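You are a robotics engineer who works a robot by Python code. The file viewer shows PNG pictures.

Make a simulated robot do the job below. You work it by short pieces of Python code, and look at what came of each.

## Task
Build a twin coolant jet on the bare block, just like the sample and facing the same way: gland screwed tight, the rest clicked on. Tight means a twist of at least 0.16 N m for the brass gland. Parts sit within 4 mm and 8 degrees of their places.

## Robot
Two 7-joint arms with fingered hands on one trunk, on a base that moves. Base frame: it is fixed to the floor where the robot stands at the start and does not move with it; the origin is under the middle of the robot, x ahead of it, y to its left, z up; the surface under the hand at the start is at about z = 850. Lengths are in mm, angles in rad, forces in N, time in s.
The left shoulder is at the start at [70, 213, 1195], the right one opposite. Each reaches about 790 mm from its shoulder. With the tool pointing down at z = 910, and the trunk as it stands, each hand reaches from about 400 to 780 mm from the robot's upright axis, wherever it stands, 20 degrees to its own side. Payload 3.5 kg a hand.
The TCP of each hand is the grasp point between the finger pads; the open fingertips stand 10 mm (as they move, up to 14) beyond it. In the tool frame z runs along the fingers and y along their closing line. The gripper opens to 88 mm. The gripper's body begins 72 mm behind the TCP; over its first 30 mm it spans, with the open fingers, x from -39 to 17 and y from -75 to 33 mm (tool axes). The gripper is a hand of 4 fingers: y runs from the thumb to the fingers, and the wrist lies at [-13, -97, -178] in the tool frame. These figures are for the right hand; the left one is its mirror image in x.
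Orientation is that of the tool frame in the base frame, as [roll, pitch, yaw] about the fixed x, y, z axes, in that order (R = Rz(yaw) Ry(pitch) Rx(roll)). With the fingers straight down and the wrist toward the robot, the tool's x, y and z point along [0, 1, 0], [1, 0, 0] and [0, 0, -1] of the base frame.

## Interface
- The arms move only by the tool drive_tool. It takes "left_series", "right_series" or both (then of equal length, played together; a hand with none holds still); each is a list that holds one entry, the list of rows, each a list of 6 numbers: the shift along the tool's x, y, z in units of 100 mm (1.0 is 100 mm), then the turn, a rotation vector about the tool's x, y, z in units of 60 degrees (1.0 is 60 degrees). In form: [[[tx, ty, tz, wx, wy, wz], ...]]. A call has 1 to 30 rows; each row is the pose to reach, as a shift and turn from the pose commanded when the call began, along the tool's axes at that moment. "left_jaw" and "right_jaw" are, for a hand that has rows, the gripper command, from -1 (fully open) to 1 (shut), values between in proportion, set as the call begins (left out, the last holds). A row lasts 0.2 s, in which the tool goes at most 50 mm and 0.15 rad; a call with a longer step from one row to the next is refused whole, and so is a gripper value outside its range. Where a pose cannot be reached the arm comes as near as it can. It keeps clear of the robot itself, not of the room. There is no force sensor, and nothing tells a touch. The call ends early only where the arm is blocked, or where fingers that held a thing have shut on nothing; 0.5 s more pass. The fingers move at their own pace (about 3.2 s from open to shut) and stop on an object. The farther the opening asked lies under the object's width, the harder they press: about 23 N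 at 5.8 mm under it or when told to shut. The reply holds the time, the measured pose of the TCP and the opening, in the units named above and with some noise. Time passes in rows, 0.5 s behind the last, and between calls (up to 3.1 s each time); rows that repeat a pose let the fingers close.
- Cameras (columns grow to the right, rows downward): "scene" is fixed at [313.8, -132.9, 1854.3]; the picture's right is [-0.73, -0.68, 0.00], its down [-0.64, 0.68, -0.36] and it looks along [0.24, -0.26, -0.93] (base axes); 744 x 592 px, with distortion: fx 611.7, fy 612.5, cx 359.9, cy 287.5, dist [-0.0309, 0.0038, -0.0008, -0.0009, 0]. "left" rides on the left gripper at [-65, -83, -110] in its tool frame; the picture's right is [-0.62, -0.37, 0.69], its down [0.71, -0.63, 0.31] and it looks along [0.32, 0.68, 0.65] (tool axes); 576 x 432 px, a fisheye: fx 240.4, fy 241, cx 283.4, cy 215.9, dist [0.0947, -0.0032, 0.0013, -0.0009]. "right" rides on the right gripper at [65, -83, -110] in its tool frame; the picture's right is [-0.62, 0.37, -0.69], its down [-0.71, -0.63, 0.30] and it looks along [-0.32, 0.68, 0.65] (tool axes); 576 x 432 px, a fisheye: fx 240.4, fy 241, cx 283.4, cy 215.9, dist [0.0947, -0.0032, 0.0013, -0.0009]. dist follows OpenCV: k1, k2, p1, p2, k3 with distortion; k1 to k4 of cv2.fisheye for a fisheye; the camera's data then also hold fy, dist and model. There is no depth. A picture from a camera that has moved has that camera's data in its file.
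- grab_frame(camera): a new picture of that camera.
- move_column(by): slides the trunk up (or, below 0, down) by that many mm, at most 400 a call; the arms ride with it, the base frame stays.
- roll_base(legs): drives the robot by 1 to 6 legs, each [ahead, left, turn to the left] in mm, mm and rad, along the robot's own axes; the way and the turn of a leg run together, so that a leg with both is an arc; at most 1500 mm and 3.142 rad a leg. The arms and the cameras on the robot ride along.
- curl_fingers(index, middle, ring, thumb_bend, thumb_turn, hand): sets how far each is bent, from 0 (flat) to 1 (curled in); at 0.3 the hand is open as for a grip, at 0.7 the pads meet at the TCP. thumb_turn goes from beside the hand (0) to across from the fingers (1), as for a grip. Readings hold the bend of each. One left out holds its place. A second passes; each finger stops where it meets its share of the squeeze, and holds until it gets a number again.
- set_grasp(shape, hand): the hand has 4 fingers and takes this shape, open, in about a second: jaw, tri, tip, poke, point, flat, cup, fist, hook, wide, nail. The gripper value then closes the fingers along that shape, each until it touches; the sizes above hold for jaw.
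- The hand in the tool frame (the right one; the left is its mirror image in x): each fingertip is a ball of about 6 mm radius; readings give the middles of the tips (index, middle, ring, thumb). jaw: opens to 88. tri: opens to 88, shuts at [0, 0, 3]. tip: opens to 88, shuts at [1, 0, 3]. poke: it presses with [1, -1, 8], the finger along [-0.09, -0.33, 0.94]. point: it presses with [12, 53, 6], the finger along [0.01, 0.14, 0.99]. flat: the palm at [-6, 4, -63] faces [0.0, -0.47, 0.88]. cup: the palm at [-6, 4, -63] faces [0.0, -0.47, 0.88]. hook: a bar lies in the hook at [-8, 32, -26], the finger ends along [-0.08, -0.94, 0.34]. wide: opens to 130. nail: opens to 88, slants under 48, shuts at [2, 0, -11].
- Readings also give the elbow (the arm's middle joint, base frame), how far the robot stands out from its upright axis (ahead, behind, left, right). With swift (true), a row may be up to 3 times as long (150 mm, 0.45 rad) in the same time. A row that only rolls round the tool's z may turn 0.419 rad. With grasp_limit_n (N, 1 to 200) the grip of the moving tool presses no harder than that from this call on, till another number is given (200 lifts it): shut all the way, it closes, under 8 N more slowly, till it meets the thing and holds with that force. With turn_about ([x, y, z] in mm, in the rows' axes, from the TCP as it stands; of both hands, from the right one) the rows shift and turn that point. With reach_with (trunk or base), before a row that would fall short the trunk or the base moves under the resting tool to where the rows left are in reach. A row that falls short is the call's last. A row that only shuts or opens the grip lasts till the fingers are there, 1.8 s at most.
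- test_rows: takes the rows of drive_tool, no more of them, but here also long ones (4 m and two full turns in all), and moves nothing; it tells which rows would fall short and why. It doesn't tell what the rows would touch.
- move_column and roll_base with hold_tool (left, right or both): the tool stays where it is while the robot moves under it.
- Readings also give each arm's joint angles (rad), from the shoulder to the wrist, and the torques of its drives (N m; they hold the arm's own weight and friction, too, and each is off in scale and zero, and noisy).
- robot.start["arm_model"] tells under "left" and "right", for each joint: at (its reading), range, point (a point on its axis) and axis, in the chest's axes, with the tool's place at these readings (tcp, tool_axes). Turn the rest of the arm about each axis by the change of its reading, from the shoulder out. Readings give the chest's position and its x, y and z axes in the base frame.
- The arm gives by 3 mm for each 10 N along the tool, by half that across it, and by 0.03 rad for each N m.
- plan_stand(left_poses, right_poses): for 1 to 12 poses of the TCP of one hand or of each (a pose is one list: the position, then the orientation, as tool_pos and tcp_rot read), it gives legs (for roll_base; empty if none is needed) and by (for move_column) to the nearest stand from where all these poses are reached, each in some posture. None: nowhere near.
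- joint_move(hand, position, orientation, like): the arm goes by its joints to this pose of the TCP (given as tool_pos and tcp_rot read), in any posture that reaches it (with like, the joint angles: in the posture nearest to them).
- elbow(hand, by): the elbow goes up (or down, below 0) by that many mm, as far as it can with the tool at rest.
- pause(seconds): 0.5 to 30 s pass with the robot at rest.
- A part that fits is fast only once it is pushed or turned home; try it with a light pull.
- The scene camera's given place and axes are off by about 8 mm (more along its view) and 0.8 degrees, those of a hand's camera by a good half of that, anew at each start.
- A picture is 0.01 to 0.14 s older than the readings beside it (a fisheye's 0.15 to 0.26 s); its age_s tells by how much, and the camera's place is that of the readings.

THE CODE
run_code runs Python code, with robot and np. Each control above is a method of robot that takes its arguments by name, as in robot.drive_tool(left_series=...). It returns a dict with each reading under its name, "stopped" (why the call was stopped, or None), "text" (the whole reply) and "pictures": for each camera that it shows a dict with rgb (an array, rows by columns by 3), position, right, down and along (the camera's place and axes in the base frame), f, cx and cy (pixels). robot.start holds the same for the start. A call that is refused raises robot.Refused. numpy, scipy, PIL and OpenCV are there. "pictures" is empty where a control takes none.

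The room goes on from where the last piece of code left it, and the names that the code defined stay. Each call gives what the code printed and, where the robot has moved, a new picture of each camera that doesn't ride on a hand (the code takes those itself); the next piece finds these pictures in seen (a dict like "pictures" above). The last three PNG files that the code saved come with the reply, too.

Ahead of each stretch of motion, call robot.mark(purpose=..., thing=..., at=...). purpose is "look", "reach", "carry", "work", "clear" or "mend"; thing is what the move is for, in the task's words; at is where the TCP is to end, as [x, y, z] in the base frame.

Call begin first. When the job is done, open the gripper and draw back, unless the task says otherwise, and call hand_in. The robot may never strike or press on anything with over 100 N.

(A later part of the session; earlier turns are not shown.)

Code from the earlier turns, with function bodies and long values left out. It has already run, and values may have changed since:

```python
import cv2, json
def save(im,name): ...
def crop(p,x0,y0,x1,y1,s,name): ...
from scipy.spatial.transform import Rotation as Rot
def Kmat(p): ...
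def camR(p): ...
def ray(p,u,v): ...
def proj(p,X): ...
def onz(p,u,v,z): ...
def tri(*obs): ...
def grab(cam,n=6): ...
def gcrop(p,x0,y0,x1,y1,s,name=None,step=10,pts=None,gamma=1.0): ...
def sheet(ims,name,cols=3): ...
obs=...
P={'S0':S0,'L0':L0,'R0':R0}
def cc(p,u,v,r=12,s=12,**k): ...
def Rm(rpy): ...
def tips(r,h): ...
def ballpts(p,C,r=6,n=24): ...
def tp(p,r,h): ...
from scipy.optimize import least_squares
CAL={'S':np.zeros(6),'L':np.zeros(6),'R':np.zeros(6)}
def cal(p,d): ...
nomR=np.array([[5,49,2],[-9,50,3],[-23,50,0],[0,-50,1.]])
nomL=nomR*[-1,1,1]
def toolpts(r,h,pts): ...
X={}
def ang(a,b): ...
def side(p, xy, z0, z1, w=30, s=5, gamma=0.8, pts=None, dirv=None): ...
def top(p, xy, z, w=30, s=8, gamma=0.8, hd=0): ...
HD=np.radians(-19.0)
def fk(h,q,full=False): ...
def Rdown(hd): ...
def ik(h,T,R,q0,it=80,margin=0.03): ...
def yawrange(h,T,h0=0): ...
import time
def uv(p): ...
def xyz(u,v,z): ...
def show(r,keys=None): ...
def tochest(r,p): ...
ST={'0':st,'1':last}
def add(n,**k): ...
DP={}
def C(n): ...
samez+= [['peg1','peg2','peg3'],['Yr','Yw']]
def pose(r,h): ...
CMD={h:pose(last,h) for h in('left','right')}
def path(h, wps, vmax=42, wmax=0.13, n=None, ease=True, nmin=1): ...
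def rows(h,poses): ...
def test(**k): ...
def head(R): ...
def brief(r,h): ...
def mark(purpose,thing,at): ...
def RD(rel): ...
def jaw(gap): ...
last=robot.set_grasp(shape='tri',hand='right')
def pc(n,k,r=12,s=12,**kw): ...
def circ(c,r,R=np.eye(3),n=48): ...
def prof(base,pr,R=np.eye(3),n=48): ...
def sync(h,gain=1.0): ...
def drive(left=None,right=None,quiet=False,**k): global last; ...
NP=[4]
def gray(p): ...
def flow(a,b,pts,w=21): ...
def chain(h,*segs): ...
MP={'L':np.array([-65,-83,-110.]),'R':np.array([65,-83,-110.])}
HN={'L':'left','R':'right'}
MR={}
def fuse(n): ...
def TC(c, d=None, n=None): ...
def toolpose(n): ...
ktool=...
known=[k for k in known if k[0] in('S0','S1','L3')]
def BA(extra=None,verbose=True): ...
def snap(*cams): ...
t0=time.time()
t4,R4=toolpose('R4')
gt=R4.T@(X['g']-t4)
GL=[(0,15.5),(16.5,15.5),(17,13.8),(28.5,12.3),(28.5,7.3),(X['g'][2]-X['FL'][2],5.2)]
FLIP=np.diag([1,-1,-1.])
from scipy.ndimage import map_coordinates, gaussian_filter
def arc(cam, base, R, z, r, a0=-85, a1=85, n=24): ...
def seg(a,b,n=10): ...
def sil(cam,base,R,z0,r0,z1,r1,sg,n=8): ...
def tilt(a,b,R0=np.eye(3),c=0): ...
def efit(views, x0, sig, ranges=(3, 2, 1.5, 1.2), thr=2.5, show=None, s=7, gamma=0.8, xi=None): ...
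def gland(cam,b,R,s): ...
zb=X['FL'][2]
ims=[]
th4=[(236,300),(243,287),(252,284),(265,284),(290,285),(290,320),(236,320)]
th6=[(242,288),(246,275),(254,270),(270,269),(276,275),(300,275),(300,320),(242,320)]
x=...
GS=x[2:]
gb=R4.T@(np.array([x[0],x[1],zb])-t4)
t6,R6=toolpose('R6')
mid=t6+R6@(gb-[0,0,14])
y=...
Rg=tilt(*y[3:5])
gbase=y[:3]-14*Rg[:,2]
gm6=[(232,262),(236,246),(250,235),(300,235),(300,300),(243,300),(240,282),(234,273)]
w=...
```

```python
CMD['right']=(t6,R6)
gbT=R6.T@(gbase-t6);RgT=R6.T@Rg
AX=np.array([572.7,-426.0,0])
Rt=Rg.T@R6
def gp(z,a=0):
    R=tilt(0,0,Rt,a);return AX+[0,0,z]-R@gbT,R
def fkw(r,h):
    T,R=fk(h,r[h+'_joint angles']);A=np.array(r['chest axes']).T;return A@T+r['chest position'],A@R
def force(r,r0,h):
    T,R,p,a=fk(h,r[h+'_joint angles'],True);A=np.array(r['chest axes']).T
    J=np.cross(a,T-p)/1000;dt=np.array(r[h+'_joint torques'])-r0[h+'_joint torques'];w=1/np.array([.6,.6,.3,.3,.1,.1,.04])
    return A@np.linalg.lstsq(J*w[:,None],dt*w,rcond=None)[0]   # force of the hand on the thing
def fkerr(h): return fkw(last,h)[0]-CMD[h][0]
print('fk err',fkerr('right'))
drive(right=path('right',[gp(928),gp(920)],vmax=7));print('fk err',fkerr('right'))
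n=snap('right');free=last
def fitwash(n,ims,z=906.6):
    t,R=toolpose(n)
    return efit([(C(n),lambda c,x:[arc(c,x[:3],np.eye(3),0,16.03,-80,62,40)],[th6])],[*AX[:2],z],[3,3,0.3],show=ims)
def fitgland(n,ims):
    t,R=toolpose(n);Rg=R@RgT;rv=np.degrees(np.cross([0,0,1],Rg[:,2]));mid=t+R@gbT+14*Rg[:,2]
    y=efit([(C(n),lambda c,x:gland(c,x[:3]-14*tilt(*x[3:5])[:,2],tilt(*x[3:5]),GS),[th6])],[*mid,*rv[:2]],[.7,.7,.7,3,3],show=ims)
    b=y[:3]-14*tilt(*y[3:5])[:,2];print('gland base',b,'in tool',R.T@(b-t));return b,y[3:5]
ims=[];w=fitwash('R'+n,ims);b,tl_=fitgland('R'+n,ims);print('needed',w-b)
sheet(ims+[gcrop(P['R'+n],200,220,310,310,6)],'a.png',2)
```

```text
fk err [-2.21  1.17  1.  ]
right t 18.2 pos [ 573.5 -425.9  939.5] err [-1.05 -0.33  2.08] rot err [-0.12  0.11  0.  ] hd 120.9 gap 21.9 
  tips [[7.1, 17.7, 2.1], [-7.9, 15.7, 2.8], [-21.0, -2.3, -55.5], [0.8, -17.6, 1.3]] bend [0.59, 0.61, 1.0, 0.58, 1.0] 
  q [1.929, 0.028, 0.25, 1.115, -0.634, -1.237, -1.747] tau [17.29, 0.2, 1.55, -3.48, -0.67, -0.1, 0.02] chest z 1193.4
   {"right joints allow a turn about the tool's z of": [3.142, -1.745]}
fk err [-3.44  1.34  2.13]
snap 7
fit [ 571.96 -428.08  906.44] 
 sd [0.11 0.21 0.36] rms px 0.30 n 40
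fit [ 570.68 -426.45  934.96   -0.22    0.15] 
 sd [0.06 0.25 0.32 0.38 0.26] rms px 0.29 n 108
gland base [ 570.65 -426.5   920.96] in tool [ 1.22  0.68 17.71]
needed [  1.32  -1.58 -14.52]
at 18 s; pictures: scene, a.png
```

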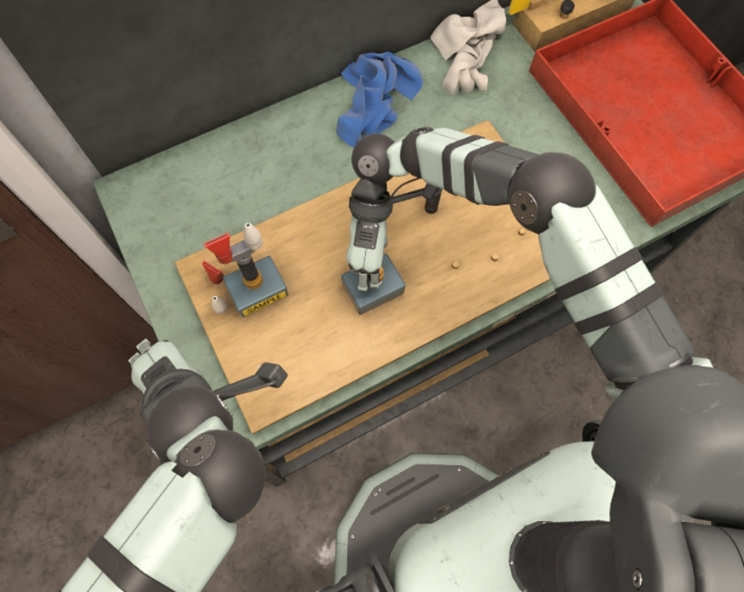

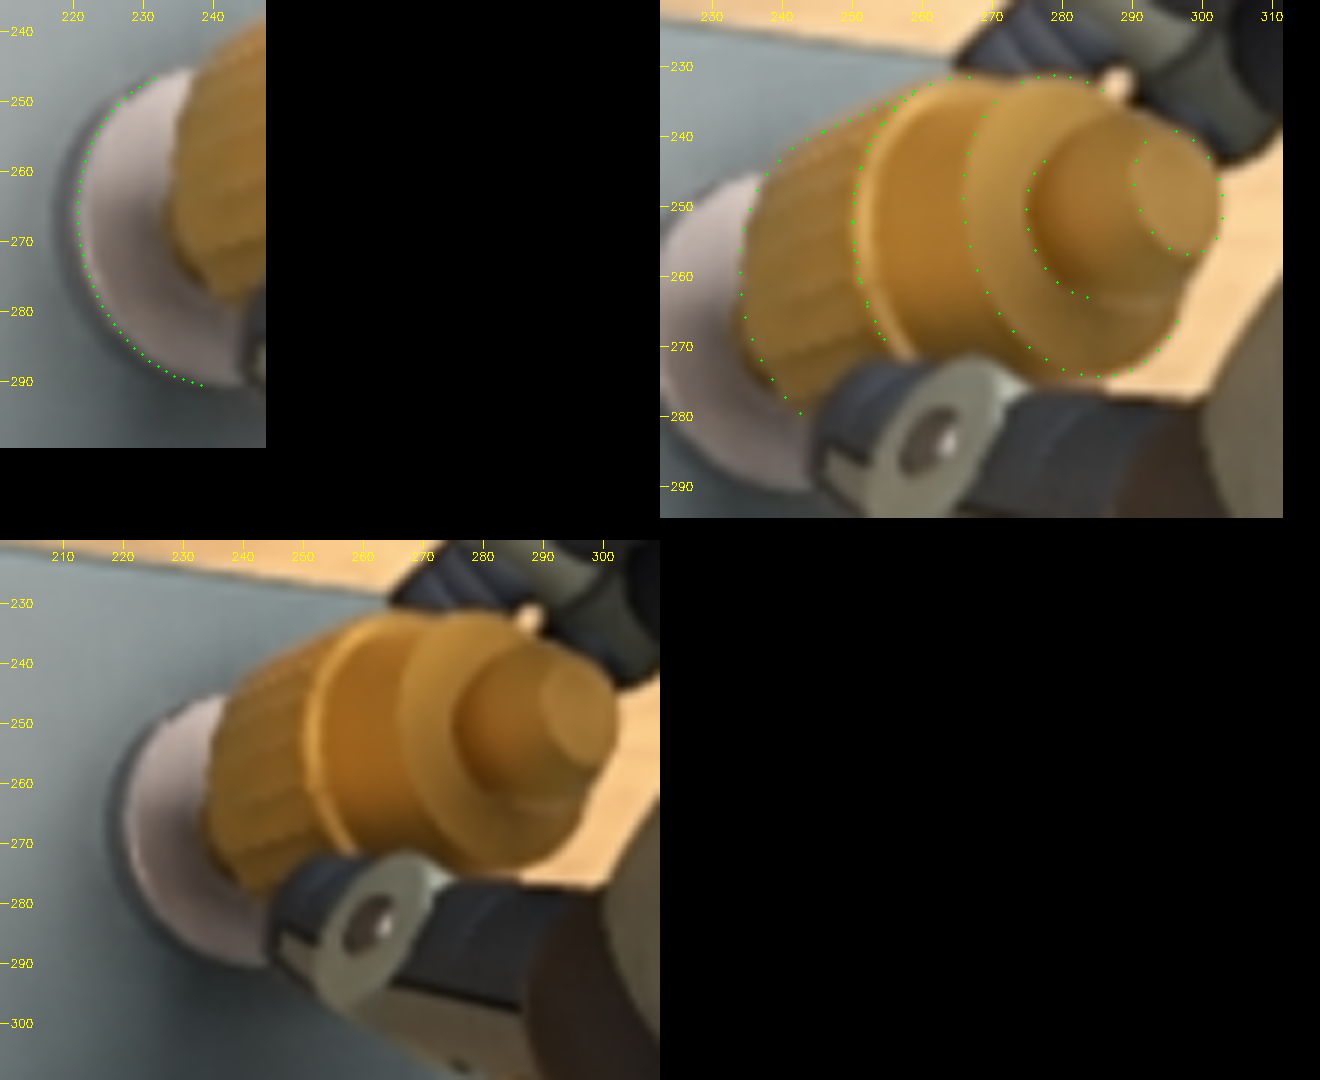

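```python
def patch(cam,Xc,w,res):
    a=np.arange(-w,w+res/2,res);A,B=np.meshgrid(a,a);W=np.stack([A.ravel(),B.ravel(),0*A.ravel()],1)+Xc
    q=proj(cam,W).astype(np.float32)
    return cv2.remap(cam['rgb'].astype(np.float32),q[:,0].reshape(A.shape),q[:,1].reshape(A.shape),cv2.INTER_CUBIC,borderMode=cv2.BORDER_REPLICATE)
def hp_(im,s): im=np.log(np.maximum(im,1)+10);return im-cv2.GaussianBlur(im,(0,0),s)
def track(ref,n,Xc,w=9,m=5,res=0.2):
    a=hp_(patch(C(ref),Xc,w+m,res),3/res);b=hp_(patch(C(n),Xc,w+m,res),3/res);k=int(round(m/res))
    r=cv2.matchTemplate(b,a[k:-k,k:-k],cv2.TM_CCOEFF_NORMED);j,i=np.unravel_index(r.argmax(),r.shape)
    return proj(C(n),Xc+[(i-k)*res,(j-k)*res,0])[0],float(r.max())*(0<i<2*k and 0<j<2*k)
def locate(n,ref,pts,minc=0.8,more=()):
    pts=[X[p] if isinstance(p,str) else np.array(p) for p in pts]
    for it in range(2):
        M=[(p,*track(ref,n,p)) for p in pts];cs=[round(m[2],2) for m in M];M=[m for m in M if m[2]>minc]+[(p,np.array(q),1) for p,q in more]
        W=np.array([m[0] for m in M]);q=np.array([m[1] for m in M])
        f=lambda d:np.concatenate([(proj(cal(P[n],CAL[n[0]]+d),W)-q).ravel()/0.25,d/[.9,.9,.9,.13,.13,.13]])
        r=least_squares(f,np.zeros(6),loss='soft_l1');DP[n]=r.x
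    print(n,'ncc',cs,'DP',r.x,'sd',np.sqrt(np.diag(np.linalg.inv(r.jac.T@r.jac))),'res',0.25*np.linalg.norm(r.fun[:-6].reshape(-1,2),axis=1),'tool',toolpose(n)[0])
locate('R7','R6',['bFR','bBR','bBL','peg1','sBR','sFR','BL',X['bFR']*[1,1,0]+[0,0,zb],X['bBR']*[1,1,0]+[0,0,zb]])
ims=[];w=fitwash('R7',ims);b,tl_=fitgland('R7',ims);print('needed',w-b,AX-b,CMD['right'][0])
```

```text
R7 ncc [np.float64(0.99), np.float64(0.96), np.float64(0.0), np.float64(0.98), np.float64(0.96), np.float64(0.6), np.float64(0.91), np.float64(0.98), np.float64(0.95)] DP [ 2.06 -0.34 -0.11 -0.09 -0.   -0.03] sd [0.27 0.33 0.26 0.1  0.08 0.07] res [0.13 0.18 0.12 0.2  0.18 0.67 0.4 ] tool [ 573.18 -424.89  940.16]
fit [ 572.73 -426.04  906.49] 
 sd [0.11 0.2  0.33] rms px 0.25 n 40
fit [ 571.35 -425.21  936.49   -0.25    0.07] 
 sd [0.06 0.25 0.32 0.38 0.26] rms px 0.29 n 108
gland base [ 571.33 -425.27  922.49] in tool [ 1.22  0.68 17.71]
needed [  1.4   -0.77 -16.  ] [   1.37   -0.73 -922.49] [ 574.55 -425.57  937.42]
at 18 s; pictures: none, as the robot has not moved
```

```python
r=robot.grab_frame(camera='right');print({k:v for k,v in r['pictures']['right'].items() if k!='rgb'},r['taken'])
n=snap('right')
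LM=['bFR','bBR','peg1','sBR','BL',X['bFR']*[1,1,0]+[0,0,zb],X['bBR']*[1,1,0]+[0,0,zb]]
locate('R'+n,'R6',LM)
```

```text
{'position': array([ 561.4, -528.9, 1050. ]), 'right': array([0.36, 0.65, 0.67]), 'down': array([ 0.93, -0.18, -0.33]), 'along': array([-0.09,  0.74, -0.66]), 'f': 240.4, 'cx': 283.4, 'cy': 215.9, 'fy': 241.0, 'dist': array([ 0.09, -0.  ,  0.  , -0.  ]), 'model': 'fisheye', 'age_s': 0.213} 
snap 8
R8 ncc [np.float64(0.98), np.float64(0.96), np.float64(0.98), np.float64(0.96), np.float64(0.92), np.float64(0.98), np.float64(0.95)] DP [ 2.04 -0.34 -0.13 -0.08  0.01 -0.02] sd [0.26 0.33 0.26 0.1  0.08 0.07] res [0.11 0.15 0.08 0.24 0.2  0.7  0.17] tool [ 573.16 -424.9   940.17]
at 18 s; pictures: none, as the robot has not moved
```

```python
OFF=np.array([1.4,-0.75,0])
def gp(z,a=0):
    R=tilt(0,0,Rt,a);return AX+OFF+[0,0,z]-R@gbT,R
drive(right=[gp(918.5),gp(916),gp(913.5),gp(911.5),gp(911)]);print('fk',fkw(last,'right')[0]-fkw(free,'right')[0],'F',force(last,free,'right'))
n=snap('right');locate('R'+n,'R8',LM)
ims=[];b,tl_=fitgland('R'+n,ims);print('off axis',(b-AX))
sheet(ims+[gcrop(P['R'+n],200,220,310,310,6)],'a.png',2)
```

```text
right t 19.5 pos [ 574.5 -426.7  928.9] err [-1.45 -0.38  0.48] rot err [-0.12  0.25  0.11] hd 121.0 gap 21.4 
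  tips [[8.6, 17.9, 2.7], [-7.9, 17.1, 3.6], [-21.0, -2.3, -55.5], [0.8, -17.6, 1.3]] bend [0.59, 0.61, 1.0, 0.58, 1.0] 
  q [1.897, 0.024, 0.25, 1.086, -0.63, -1.241, -1.754] tau [18.27, 1.67, 1.18, -4.1, -0.35, -0.05, 0.01] chest z 1193.4
   {"right joints allow a turn about the tool's z of": [3.316, -1.745]}
fk [ 1.04  0.05 -9.69] F [ 1.29 -2.28  0.6 ]
snap 9
R9 ncc [np.float64(0.99), np.float64(0.97), np.float64(0.91), np.float64(0.95), np.float64(0.92), np.float64(0.98), np.float64(0.95)] DP [ 1.05 -0.67  0.52 -0.11  0.07 -0.03] sd [0.25 0.34 0.27 0.11 0.09 0.07] res [0.14 0.24 0.2  0.37 0.06 0.39 0.23] tool [ 574.29 -425.62  928.97]
fit [ 572.17 -426.07  925.37   -0.56    0.4 ] 
 sd [0.07 0.24 0.31 0.38 0.28] rms px 0.34 n 108
gland base [ 572.08 -426.2   911.37] in tool [ 1.65  0.67 17.66]
off axis [ -0.62  -0.2  911.37]
at 20 s; pictures: scene, a.png
```

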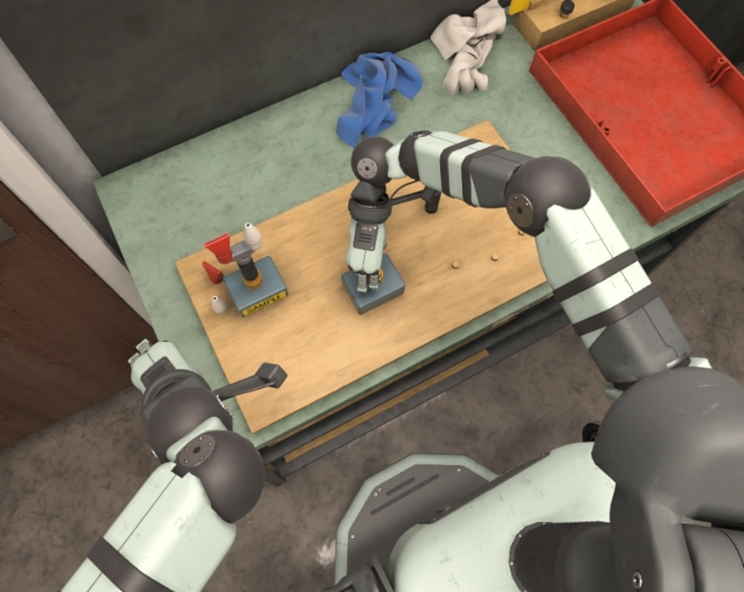

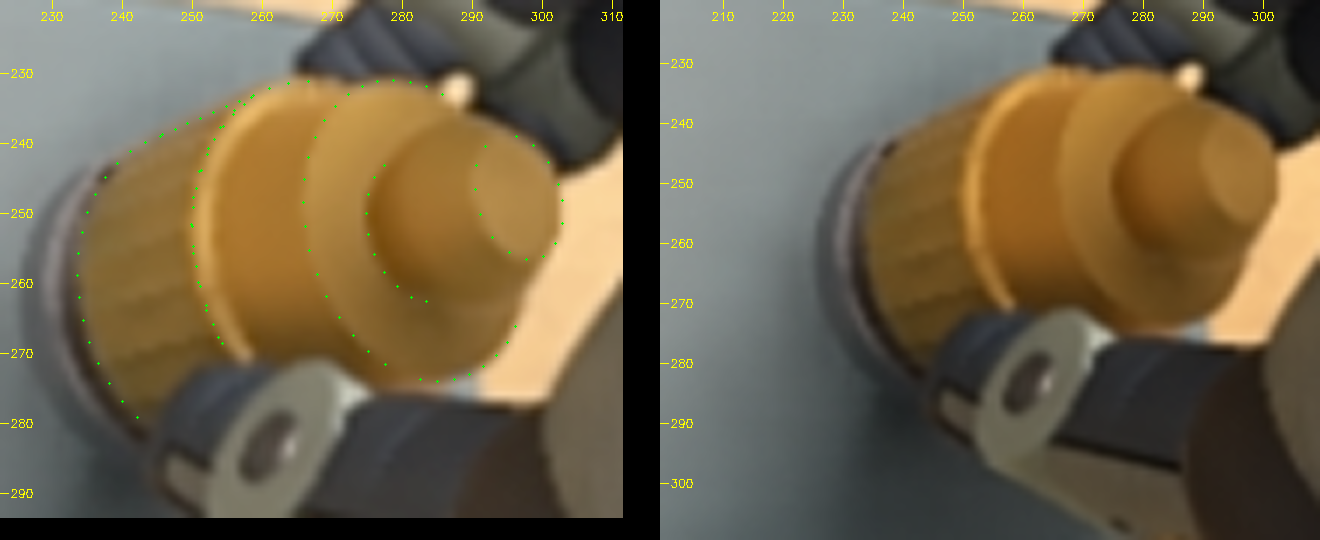

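```python
free=last
mark('work','brass gland',gp(908)[0])
drive(right=[gp(909.5),gp(908)]);print('fk',fkw(last,'right')[0]-fkw(free,'right')[0],'F',force(last,free,'right'))
n=snap('right');locate('R'+n,'R9',LM)
ims=[];b,tl_=fitgland('R'+n,ims);print('off axis',(b-AX))
sheet(ims+[gcrop(P['R'+n],200,220,310,310,6)],'a.png',2)
```

```text
right t 20.2 pos [ 574.4 -426.6  928.6] err [-1.55 -0.28  3.18] rot err [-0.11 -0.01 -0.06] hd 120.9 gap 21.1 
  tips [[8.6, 17.9, 2.7], [-6.7, 16.7, 2.6], [-21.0, -2.3, -55.5], [0.8, -17.6, 1.3]] bend [0.59, 0.6, 1.0, 0.58, 1.0] 
  q [1.897, 0.024, 0.248, 1.087, -0.63, -1.236, -1.756] tau [15.73, 0.29, 1.11, -3.39, -0.23, -0.07, 0.01] chest z 1195.3
   {"right joints allow a turn about the tool's z of": [3.316, -1.745]}
fk [0.81 0.04 1.47] F [-1.11  1.27 -3.85]
snap 10
R10 ncc [np.float64(1.0), np.float64(1.0), np.float64(0.98), np.float64(0.99), np.float64(0.92), np.float64(0.99), np.float64(0.99)] DP [ 1.43 -0.57  0.43  0.04  0.06 -0.  ] sd [0.23 0.28 0.21 0.09 0.08 0.06] res [0.03 0.04 0.03 0.11 0.07 0.03 0.01] tool [ 574.28 -425.56  929.08]
fit [ 572.31 -425.96  925.5    -0.27   -0.12] 
 sd [0.07 0.25 0.32 0.38 0.27] rms px 0.32 n 108
gland base [ 572.34 -426.02  911.5 ] in tool [ 1.39  0.64 17.63]
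off axis [ -0.36  -0.02 911.5 ]
at 20 s; pictures: scene, a.png
```

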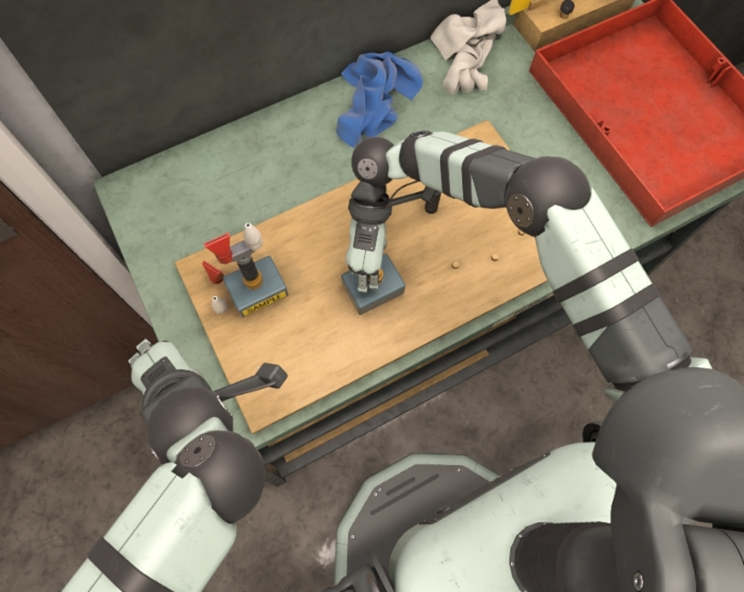

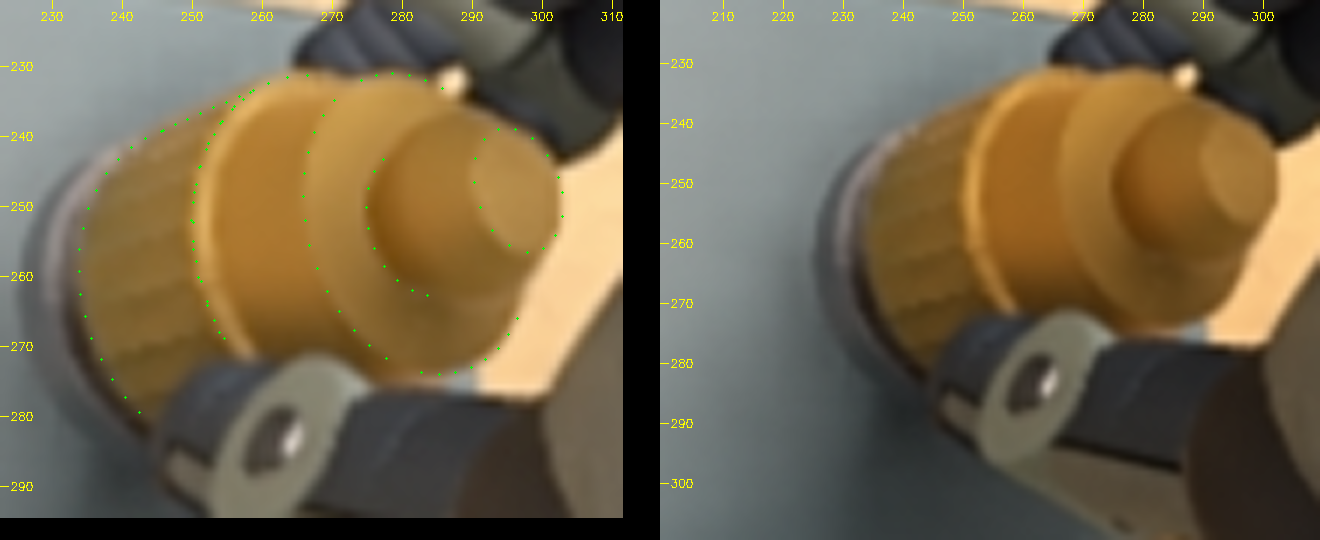

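```python
OFF=np.array([1.0,-0.5,0])
def ramp(N):
    v=np.ones(N);v[0]=v[-1]=0.5;return np.cumsum(v)/v.sum()
drive(right=[gp(908-1.0*s,-180*s) for s in ramp(23)])
n=snap('right','left','scene')
ims=[];b,tl_=fitgland('R'+n,ims);print('off axis',(b-AX))
BK=np.array([X[k] for k in ['bFL','bFR','bBL','bBR']])
sheet([gcrop(P['R'+n],200,220,310,310,6),gcrop(P['L'+n],500,80,576,170,6,pts=proj(C('L3'),BK)),gcrop(P['R'+n],100,150,430,420,2,step=50,pts=proj(C('R'+n),BK))],'a.png',2)
```

```text
right t 25.3 pos [ 570.4 -426.7  928.7] err [-1.45  0.23  4.28] rot err [-0.51 -0.09 -0.11] hd -59.2 gap 21.1 
  tips [[8.6, 17.9, 2.7], [-7.3, 16.8, 3.1], [-21.0, -2.3, -55.5], [0.8, -17.6, 1.3]] bend [0.59, 0.61, 1.0, 0.58, 1.0] 
  q [2.162, -0.222, 0.7, 1.803, 1.054, -0.014, 0.997] tau [11.89, 3.38, 1.5, -1.46, 0.23, 0.0, -0.01] chest z 1192.9
   {"right joints allow a turn about the tool's z of": [0.873, -4.712]}
snap 11
fit [ 572.94 -425.28  924.87    3.3    -1.03] 
 sd [0.07 0.27 0.36 0.42 0.27] rms px 0.37 n 106
gland base [ 573.2  -424.47  910.89] in tool [ 3.05 -1.69 16.97]
off axis [  0.5    1.53 910.89]
at 25 s; pictures: scene, a.png
```

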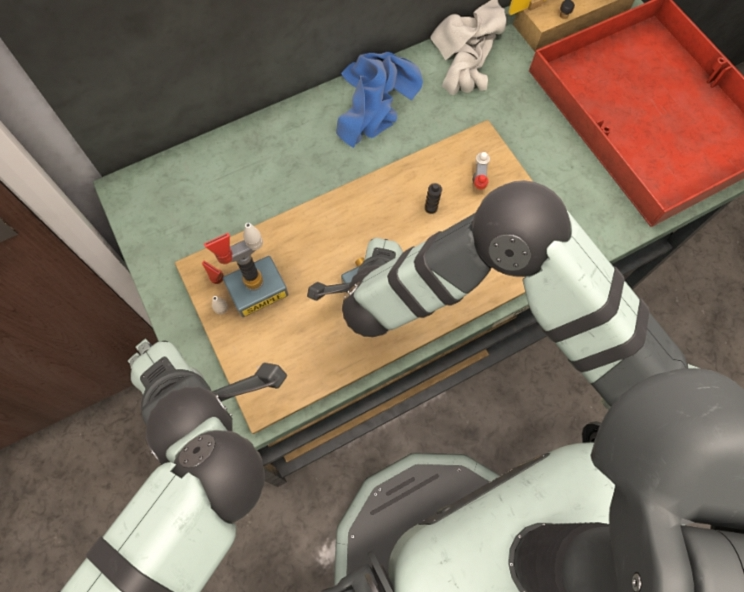

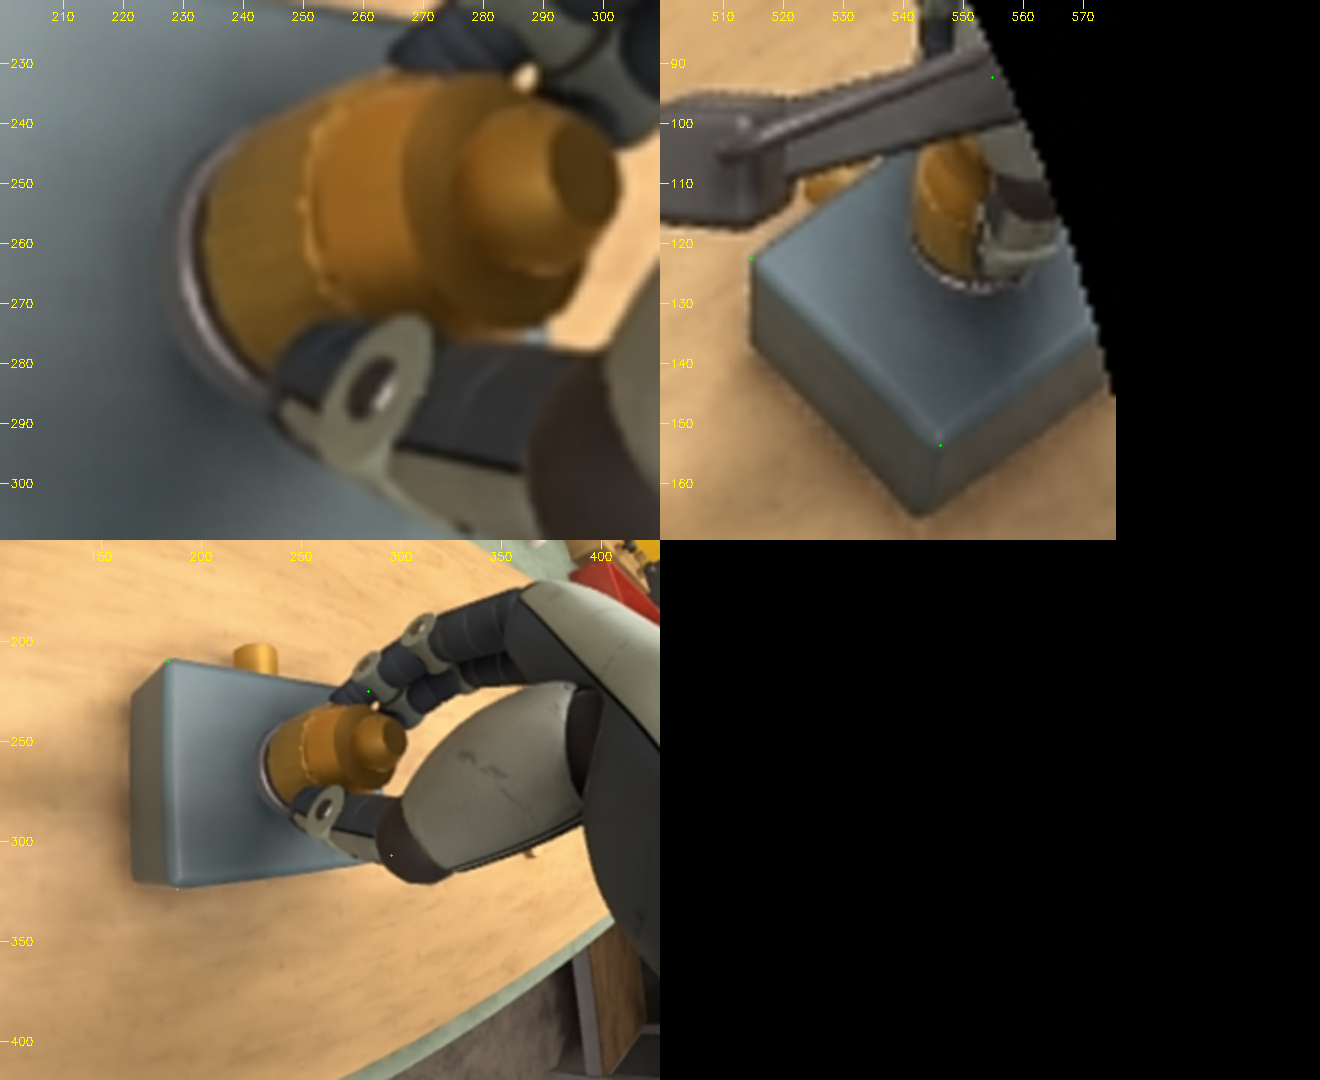

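```python
def gland2(cam,b,R):
    return [arc(cam,b,R,0,15.56,-75,40),arc(cam,b,R,28,12.63,-60,60,20),arc(cam,b,R,39.1,4.95,-180,165,24)]
ref=proj(TC('R'),np.vstack([a for a,_ in gland(TC('R'),gbT,RgT,GS)]))
sheet([gcrop(P[k],220,225,310,295,8,pts=ref,gamma=0.7) for k in ('R10','R11')]+[gcrop(P[k],220,238,265,285,12,gamma=0.6) for k in ('R10','R11')],'a.png',2)
for k in('R10','R11'):
    print(k);print(P[k]['rgb'][260:264,224:238].mean(0).T.round())
```

```text
R10
[[107.  93.  74.  71.  76.  94. 101.  87.  72.  75.  90. 103. 107. 107.]
 [113.  98.  78.  72.  75.  91.  95.  79.  63.  64.  74.  81.  82.  81.]
 [113.  98.  77.  72.  75.  89.  92.  75.  56.  51.  50.  46.  39.  35.]]
R11
[[ 76.  76.  77.  78.  80.  90. 107. 100.  62.  64.  94. 112. 116. 114.]
 [ 83.  80.  78.  78.  78.  86. 101.  91.  51.  49.  72.  86.  87.  86.]
 [ 83.  80.  78.  77.  76.  84.  98.  86.  42.  30.  40.  42.  38.  35.]]
at 25 s; pictures: a.png
```

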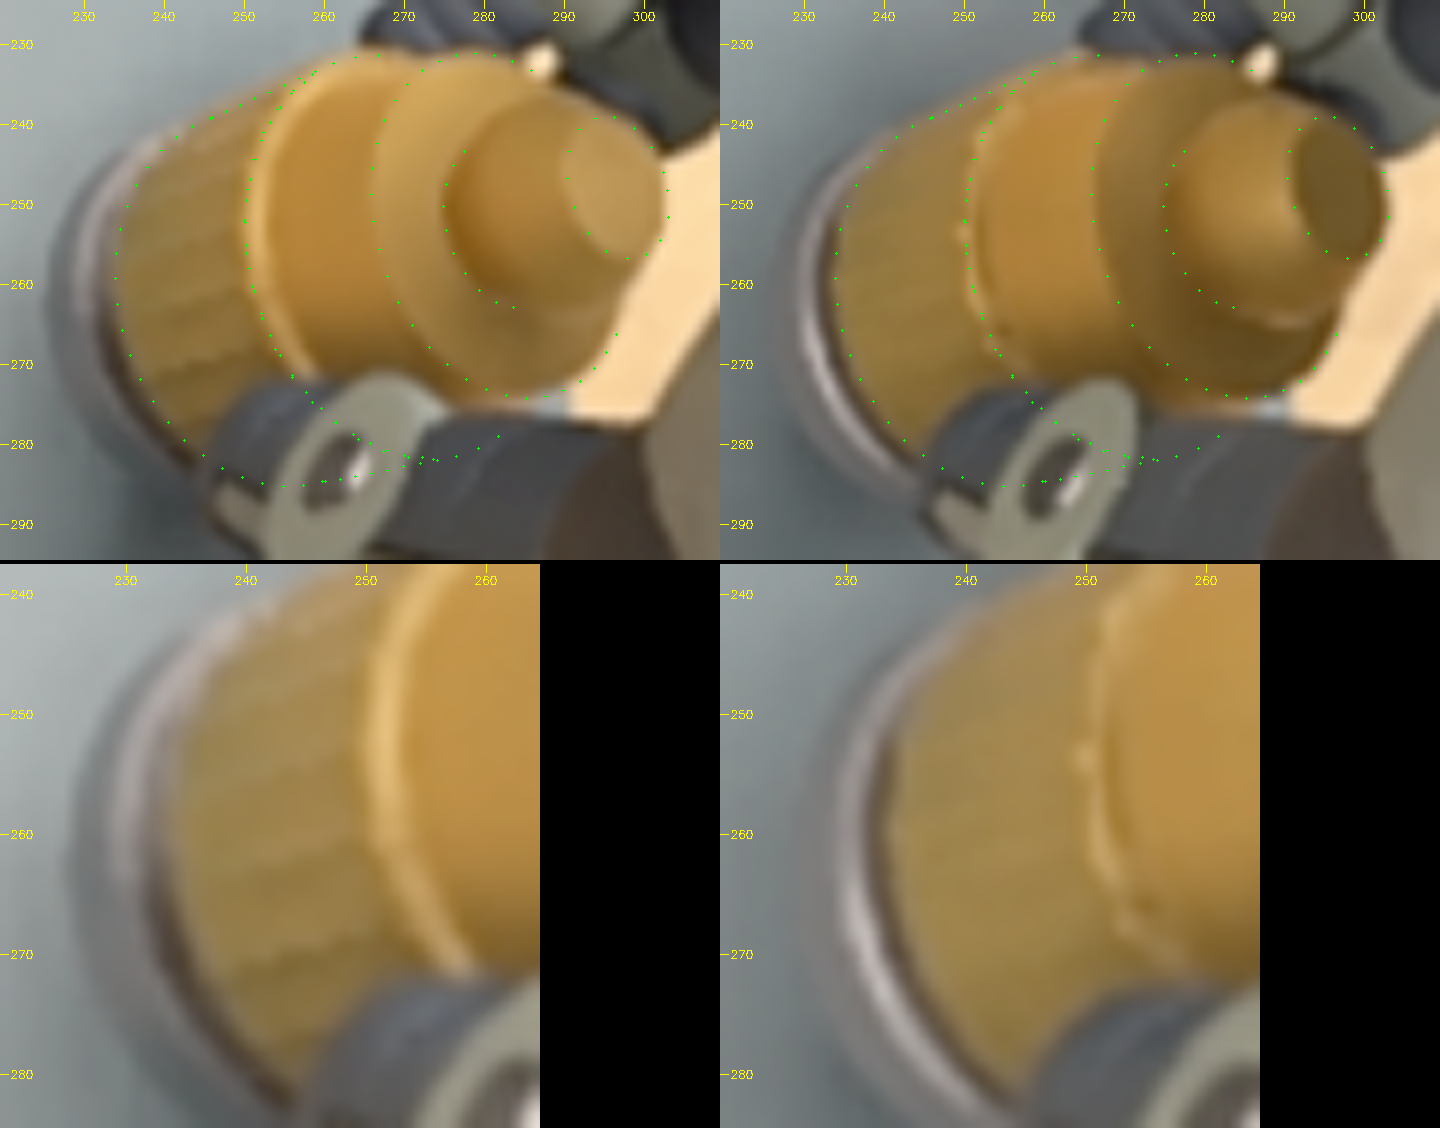

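```python
TX=np.array([573.9,-426.3,0])
def windback(z,h0,h1,gap=44):
    N=int(np.ceil((h1-h0-6)/15))+1
    ps=[CMD['right'],(TX+[0,0,z],RD(h0+6))]+[(TX+[0,0,z],RD(h0+6+(h1-h0-6)*s)) for s in ramp(N)]
    drive(right=ps,right_jaw=jaw(gap))
mark('work','brass gland',TX+[0,0,924.5])
windback(924.5,-40,165)
n=snap('right','left')
sheet([gcrop(P['R'+n],210,205,320,315,6,gamma=0.7),gcrop(P['L'+n],500,80,576,170,7,pts=proj(C('L3'),BK))],'a.png',2)
```

```text
right t 30.2 pos [ 572.2 -426.9  925.9] err [-1.7 -0.6  1.4] rot err [-0.17  0.16  0.13] hd 146.1 gap 44.2 
  tips [[7.9, 28.2, 4.0], [-6.7, 27.4, 3.2], [-21.4, -5.5, -47.0], [0.0, -28.9, 2.2]] bend [0.5, 0.5, 0.95, 0.5, 1.0] 
  q [1.833, -0.068, 0.234, 0.935, -0.644, -1.475, -2.063] tau [17.11, 0.1, 1.17, -3.02, -0.32, -0.15, 0.1] chest z 1194.6
   {"right joints allow a turn about the tool's z of": [4.189, -1.222]}
snap 12
at 30 s; pictures: scene, a.png
```

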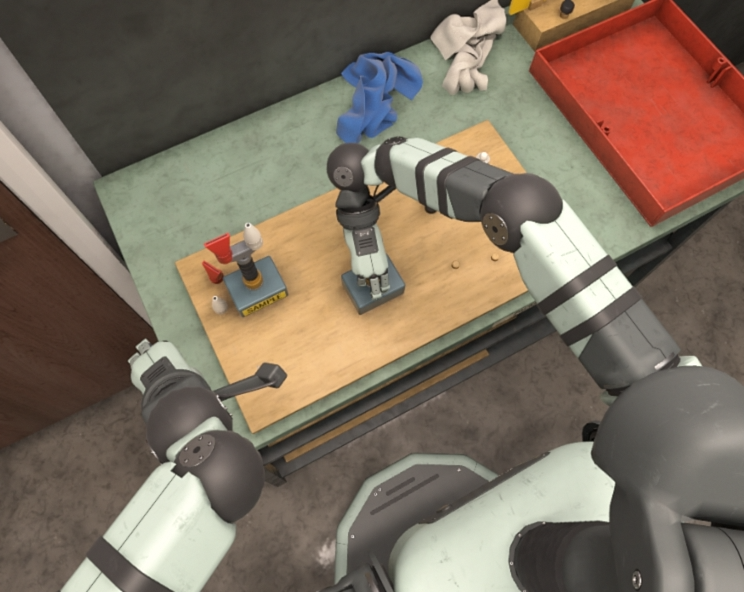

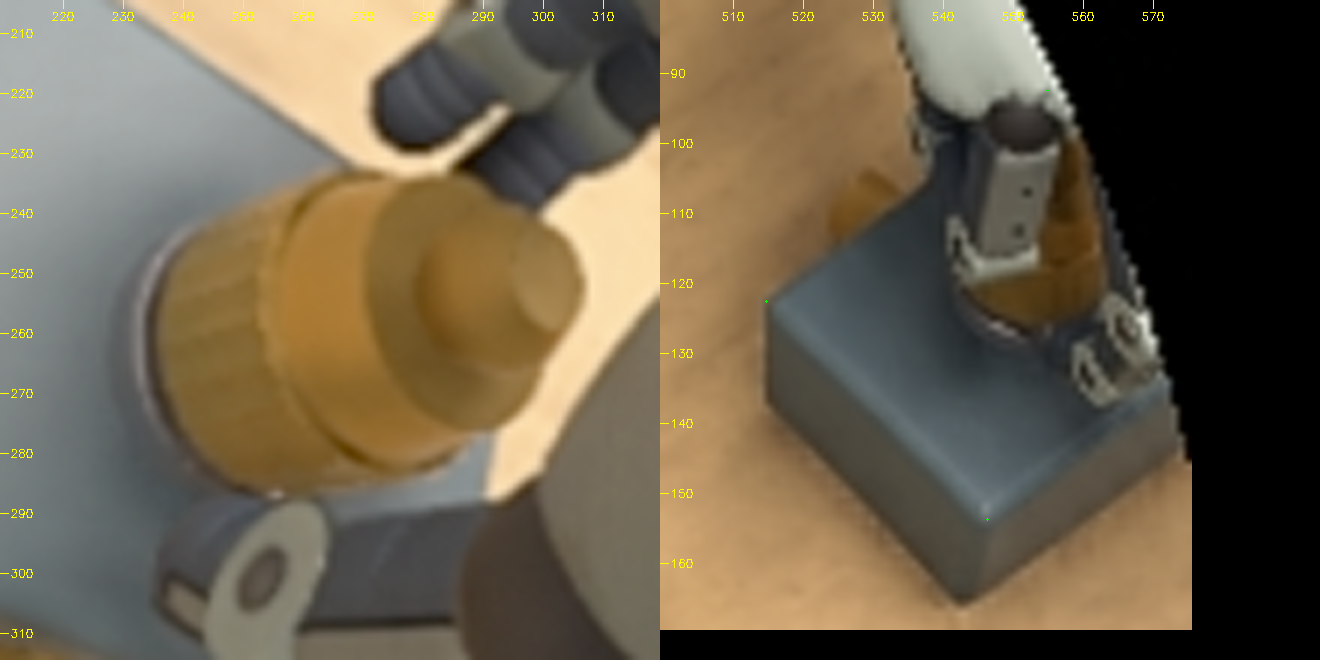

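```python
def stroke(z,h0,h1,step=12,close=True,**k):
    N=int(np.ceil((h0-h1-5)/step))+1
    ps=([CMD['right']] if close else [])+[(TX+[0,0,z],RD(h0-5))]+[(TX+[0,0,z],RD(h0-5-(h0-5-h1)*s)) for s in ramp(N)]
    drive(right=ps,**({'right_jaw':1.0} if close else {}),**k)
def look_gland():
    n=snap('right','left')
    print(P['R'+n]['rgb'][260:264,226:242].mean(0).T.round())
    sheet([gcrop(P['R'+n],210,205,320,315,6,gamma=0.7),gcrop(P['L'+n],500,80,576,170,7,pts=proj(C('L3'),BK))],'a.png',2);return n
stroke(923.5,165,-45)
n=look_gland()
```

```text
right t 35.8 pos [ 573.4 -427.4  925.1] err [-0.5 -1.1  1.6] rot err [-0.26 -0.19 -0.33] hd -64.3 gap 20.4 
  tips [[7.1, 16.0, 3.8], [-8.6, 16.8, 2.7], [-21.0, -3.9, -54.7], [-1.1, -19.8, 2.3]] bend [0.61, 0.61, 1.0, 0.6, 1.0] 
  q [2.128, -0.258, 0.702, 1.717, 1.105, -0.099, 1.021] tau [11.09, 2.72, 1.74, -0.49, 0.83, -0.8, -0.08] chest z 1196.0
   {"right joints allow a turn about the tool's z of": [0.524, -4.887]}
snap 13
[[ 71.  71.  69.  69.  70.  70.  72.  72.  80. 107.  97.  80.  82.  95. 105. 108.]
 [ 79.  78.  76.  74.  72.  71.  71.  69.  76. 100.  88.  69.  66.  73.  79.  79.]
 [ 79.  78.  77.  75.  73.  70.  70.  68.  74.  97.  82.  59.  47.  42.  38.  33.]]
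at 36 s; pictures: scene, a.png
```

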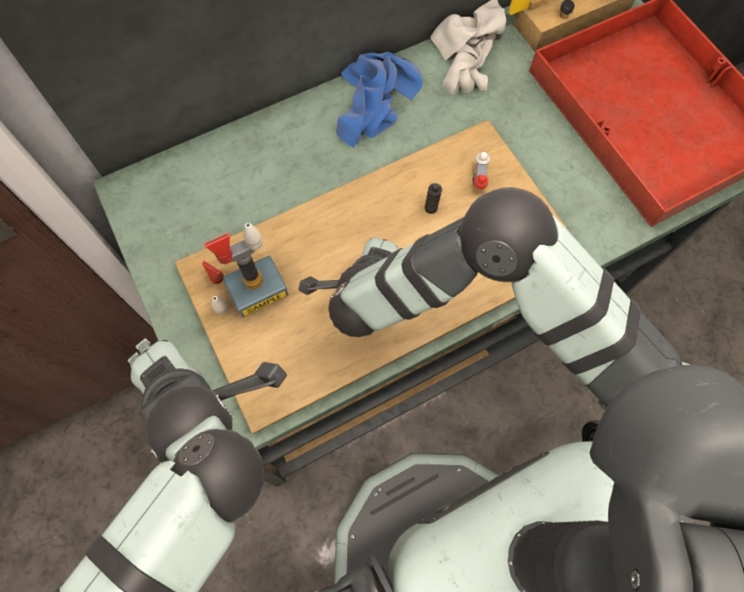

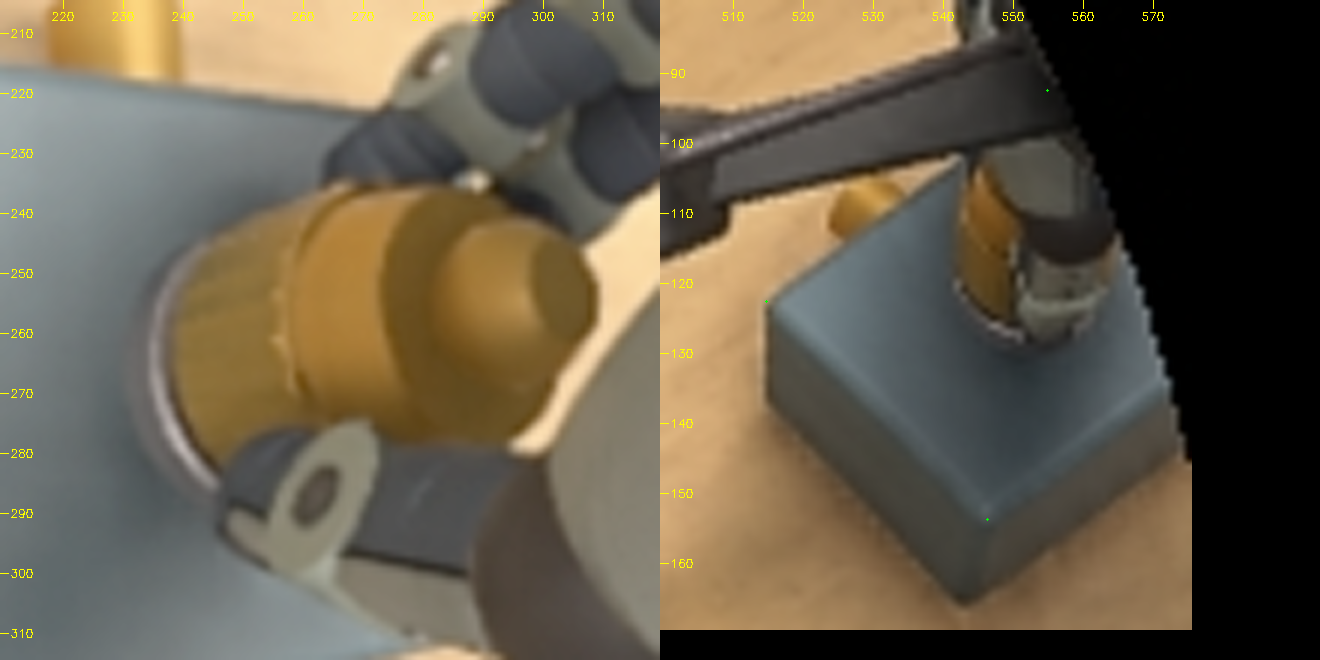

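```python
def unroll(n,r=15.6,z0=898,z1=950,c=None,s=12,a0=-100,a1=100,gamma=0.7):
    cam=C(n);c=AX if c is None else c
    d=cam['position']-c;ph=np.arctan2(d[1],d[0]);a=ph+np.radians(np.arange(a0,a1,0.6));z=np.arange(z1,z0,-1/s);A,Zz=np.meshgrid(a,z)
    q=proj(cam,np.stack([c[0]+r*np.cos(A).ravel(),c[1]+r*np.sin(A).ravel(),Zz.ravel()],1)).astype(np.float32)
    return cv2.remap((255*(cam['rgb']/255.)**gamma).astype(np.uint8),q[:,0].reshape(A.shape),q[:,1].reshape(A.shape),cv2.INTER_CUBIC)
add('R11',bBL=tuple(proj(C('R11'),X['bBL'])[0]));obs['bBL'].pop('R11')
low=lambda k:X[k]*[1,1,0]+[0,0,zb]
locate('R12','R10',['bFR','bBR',low('bFR'),low('bBR'),'FL','sFR'],0.75)
locate('R13','R11',['bFL','bBL',low('bFL'),low('bBL'),xyz(uv(AX)[0]+50,uv(AX)[1]+7,882)],0.75)
sheet([side(C(k),AX,880,960,22,8) for k in ('R10','R12','R11','R13')],'a.png',4)
sheet([side(C(k),(X['sFL']+X['sFR']+X['sBL']+X['sBR'])/4,880,960,22,8) for k in ('R3','R6','R10','R1')],'l.png',4)
```

```text
R12 ncc [np.float64(0.78), np.float64(0.54), np.float64(0.0), np.float64(0.66), np.float64(0.0), np.float64(0.58)] DP [ 0.96 -0.6   0.15  0.03  0.04  0.01] sd [0.51 0.41 0.91 0.13 0.14 0.13] res [0.04] tool [ 571.44 -426.17  926.18]
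R13 ncc [np.float64(0.86), np.float64(0.92), np.float64(0.89), np.float64(0.95), np.float64(0.95)] DP [ 0.55  4.89 -2.22  1.77 -0.37 -0.59] sd [0.89 3.06 0.97 0.86 0.37 0.43] res [1.35 0.98 0.29 0.83 0.82] tool [ 573.39 -426.55  925.04]
at 36 s; pictures: a.png, l.png
```

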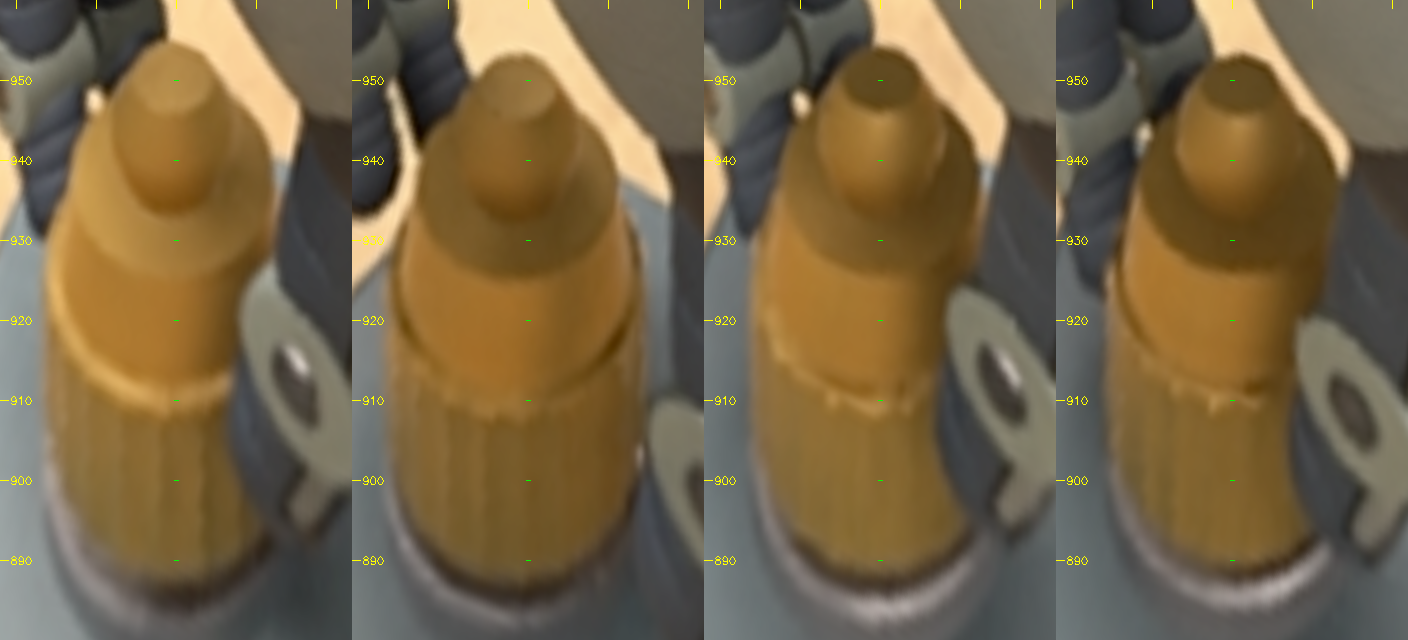

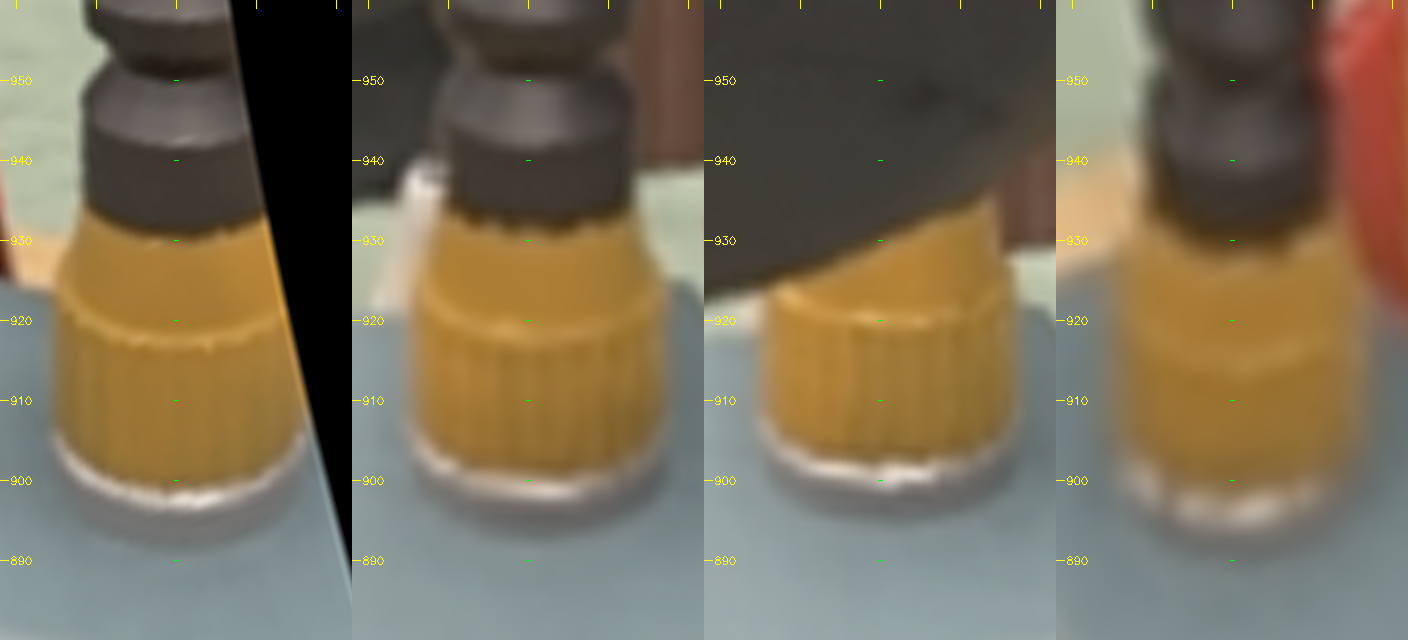

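```python
for k in ('R12','R13'): DP.pop(k)
q=np.vstack([proj(C('L3'),[X['bFL'],low('bFL'),low('bBL'),X['FL'],X['sFR'],X['sFL']])])
for k in ('L6','L11','L12','L13'): print(k,flow('L3',k,q,11).ravel())
sheet([top(C(k),AX,900.6,60,5.5,hd=HD) for k in ('R10','R12','R11','R13')],'a.png',2)
sheet([gcrop(P[k],0,0,576,432,1.3,step=50,pts=proj(C(k),np.array(list(X.values())))) for k in ('R11','R13')],'r.png',2)
```

```text
L6 [  -0.79    2.14   -0.37   -0.81 -237.33 -150.82   -0.34    0.15  145.36   23.43    0.04   -0.01]
L11 [-121.71   16.66   43.62   19.72 -240.38 -152.     -0.14   -0.08  104.01    4.75    0.14   -0.27]
L12 [-152.07  185.02    0.02   -0.89 -235.47 -150.15   -0.02    0.06  139.74   13.59    0.23   -0.25]
L13 [-152.48  185.31  -69.47 -132.51 -239.02 -152.34    0.04    0.17  125.84   -1.65    0.27   -0.2 ]
at 36 s; pictures: a.png, r.png
```

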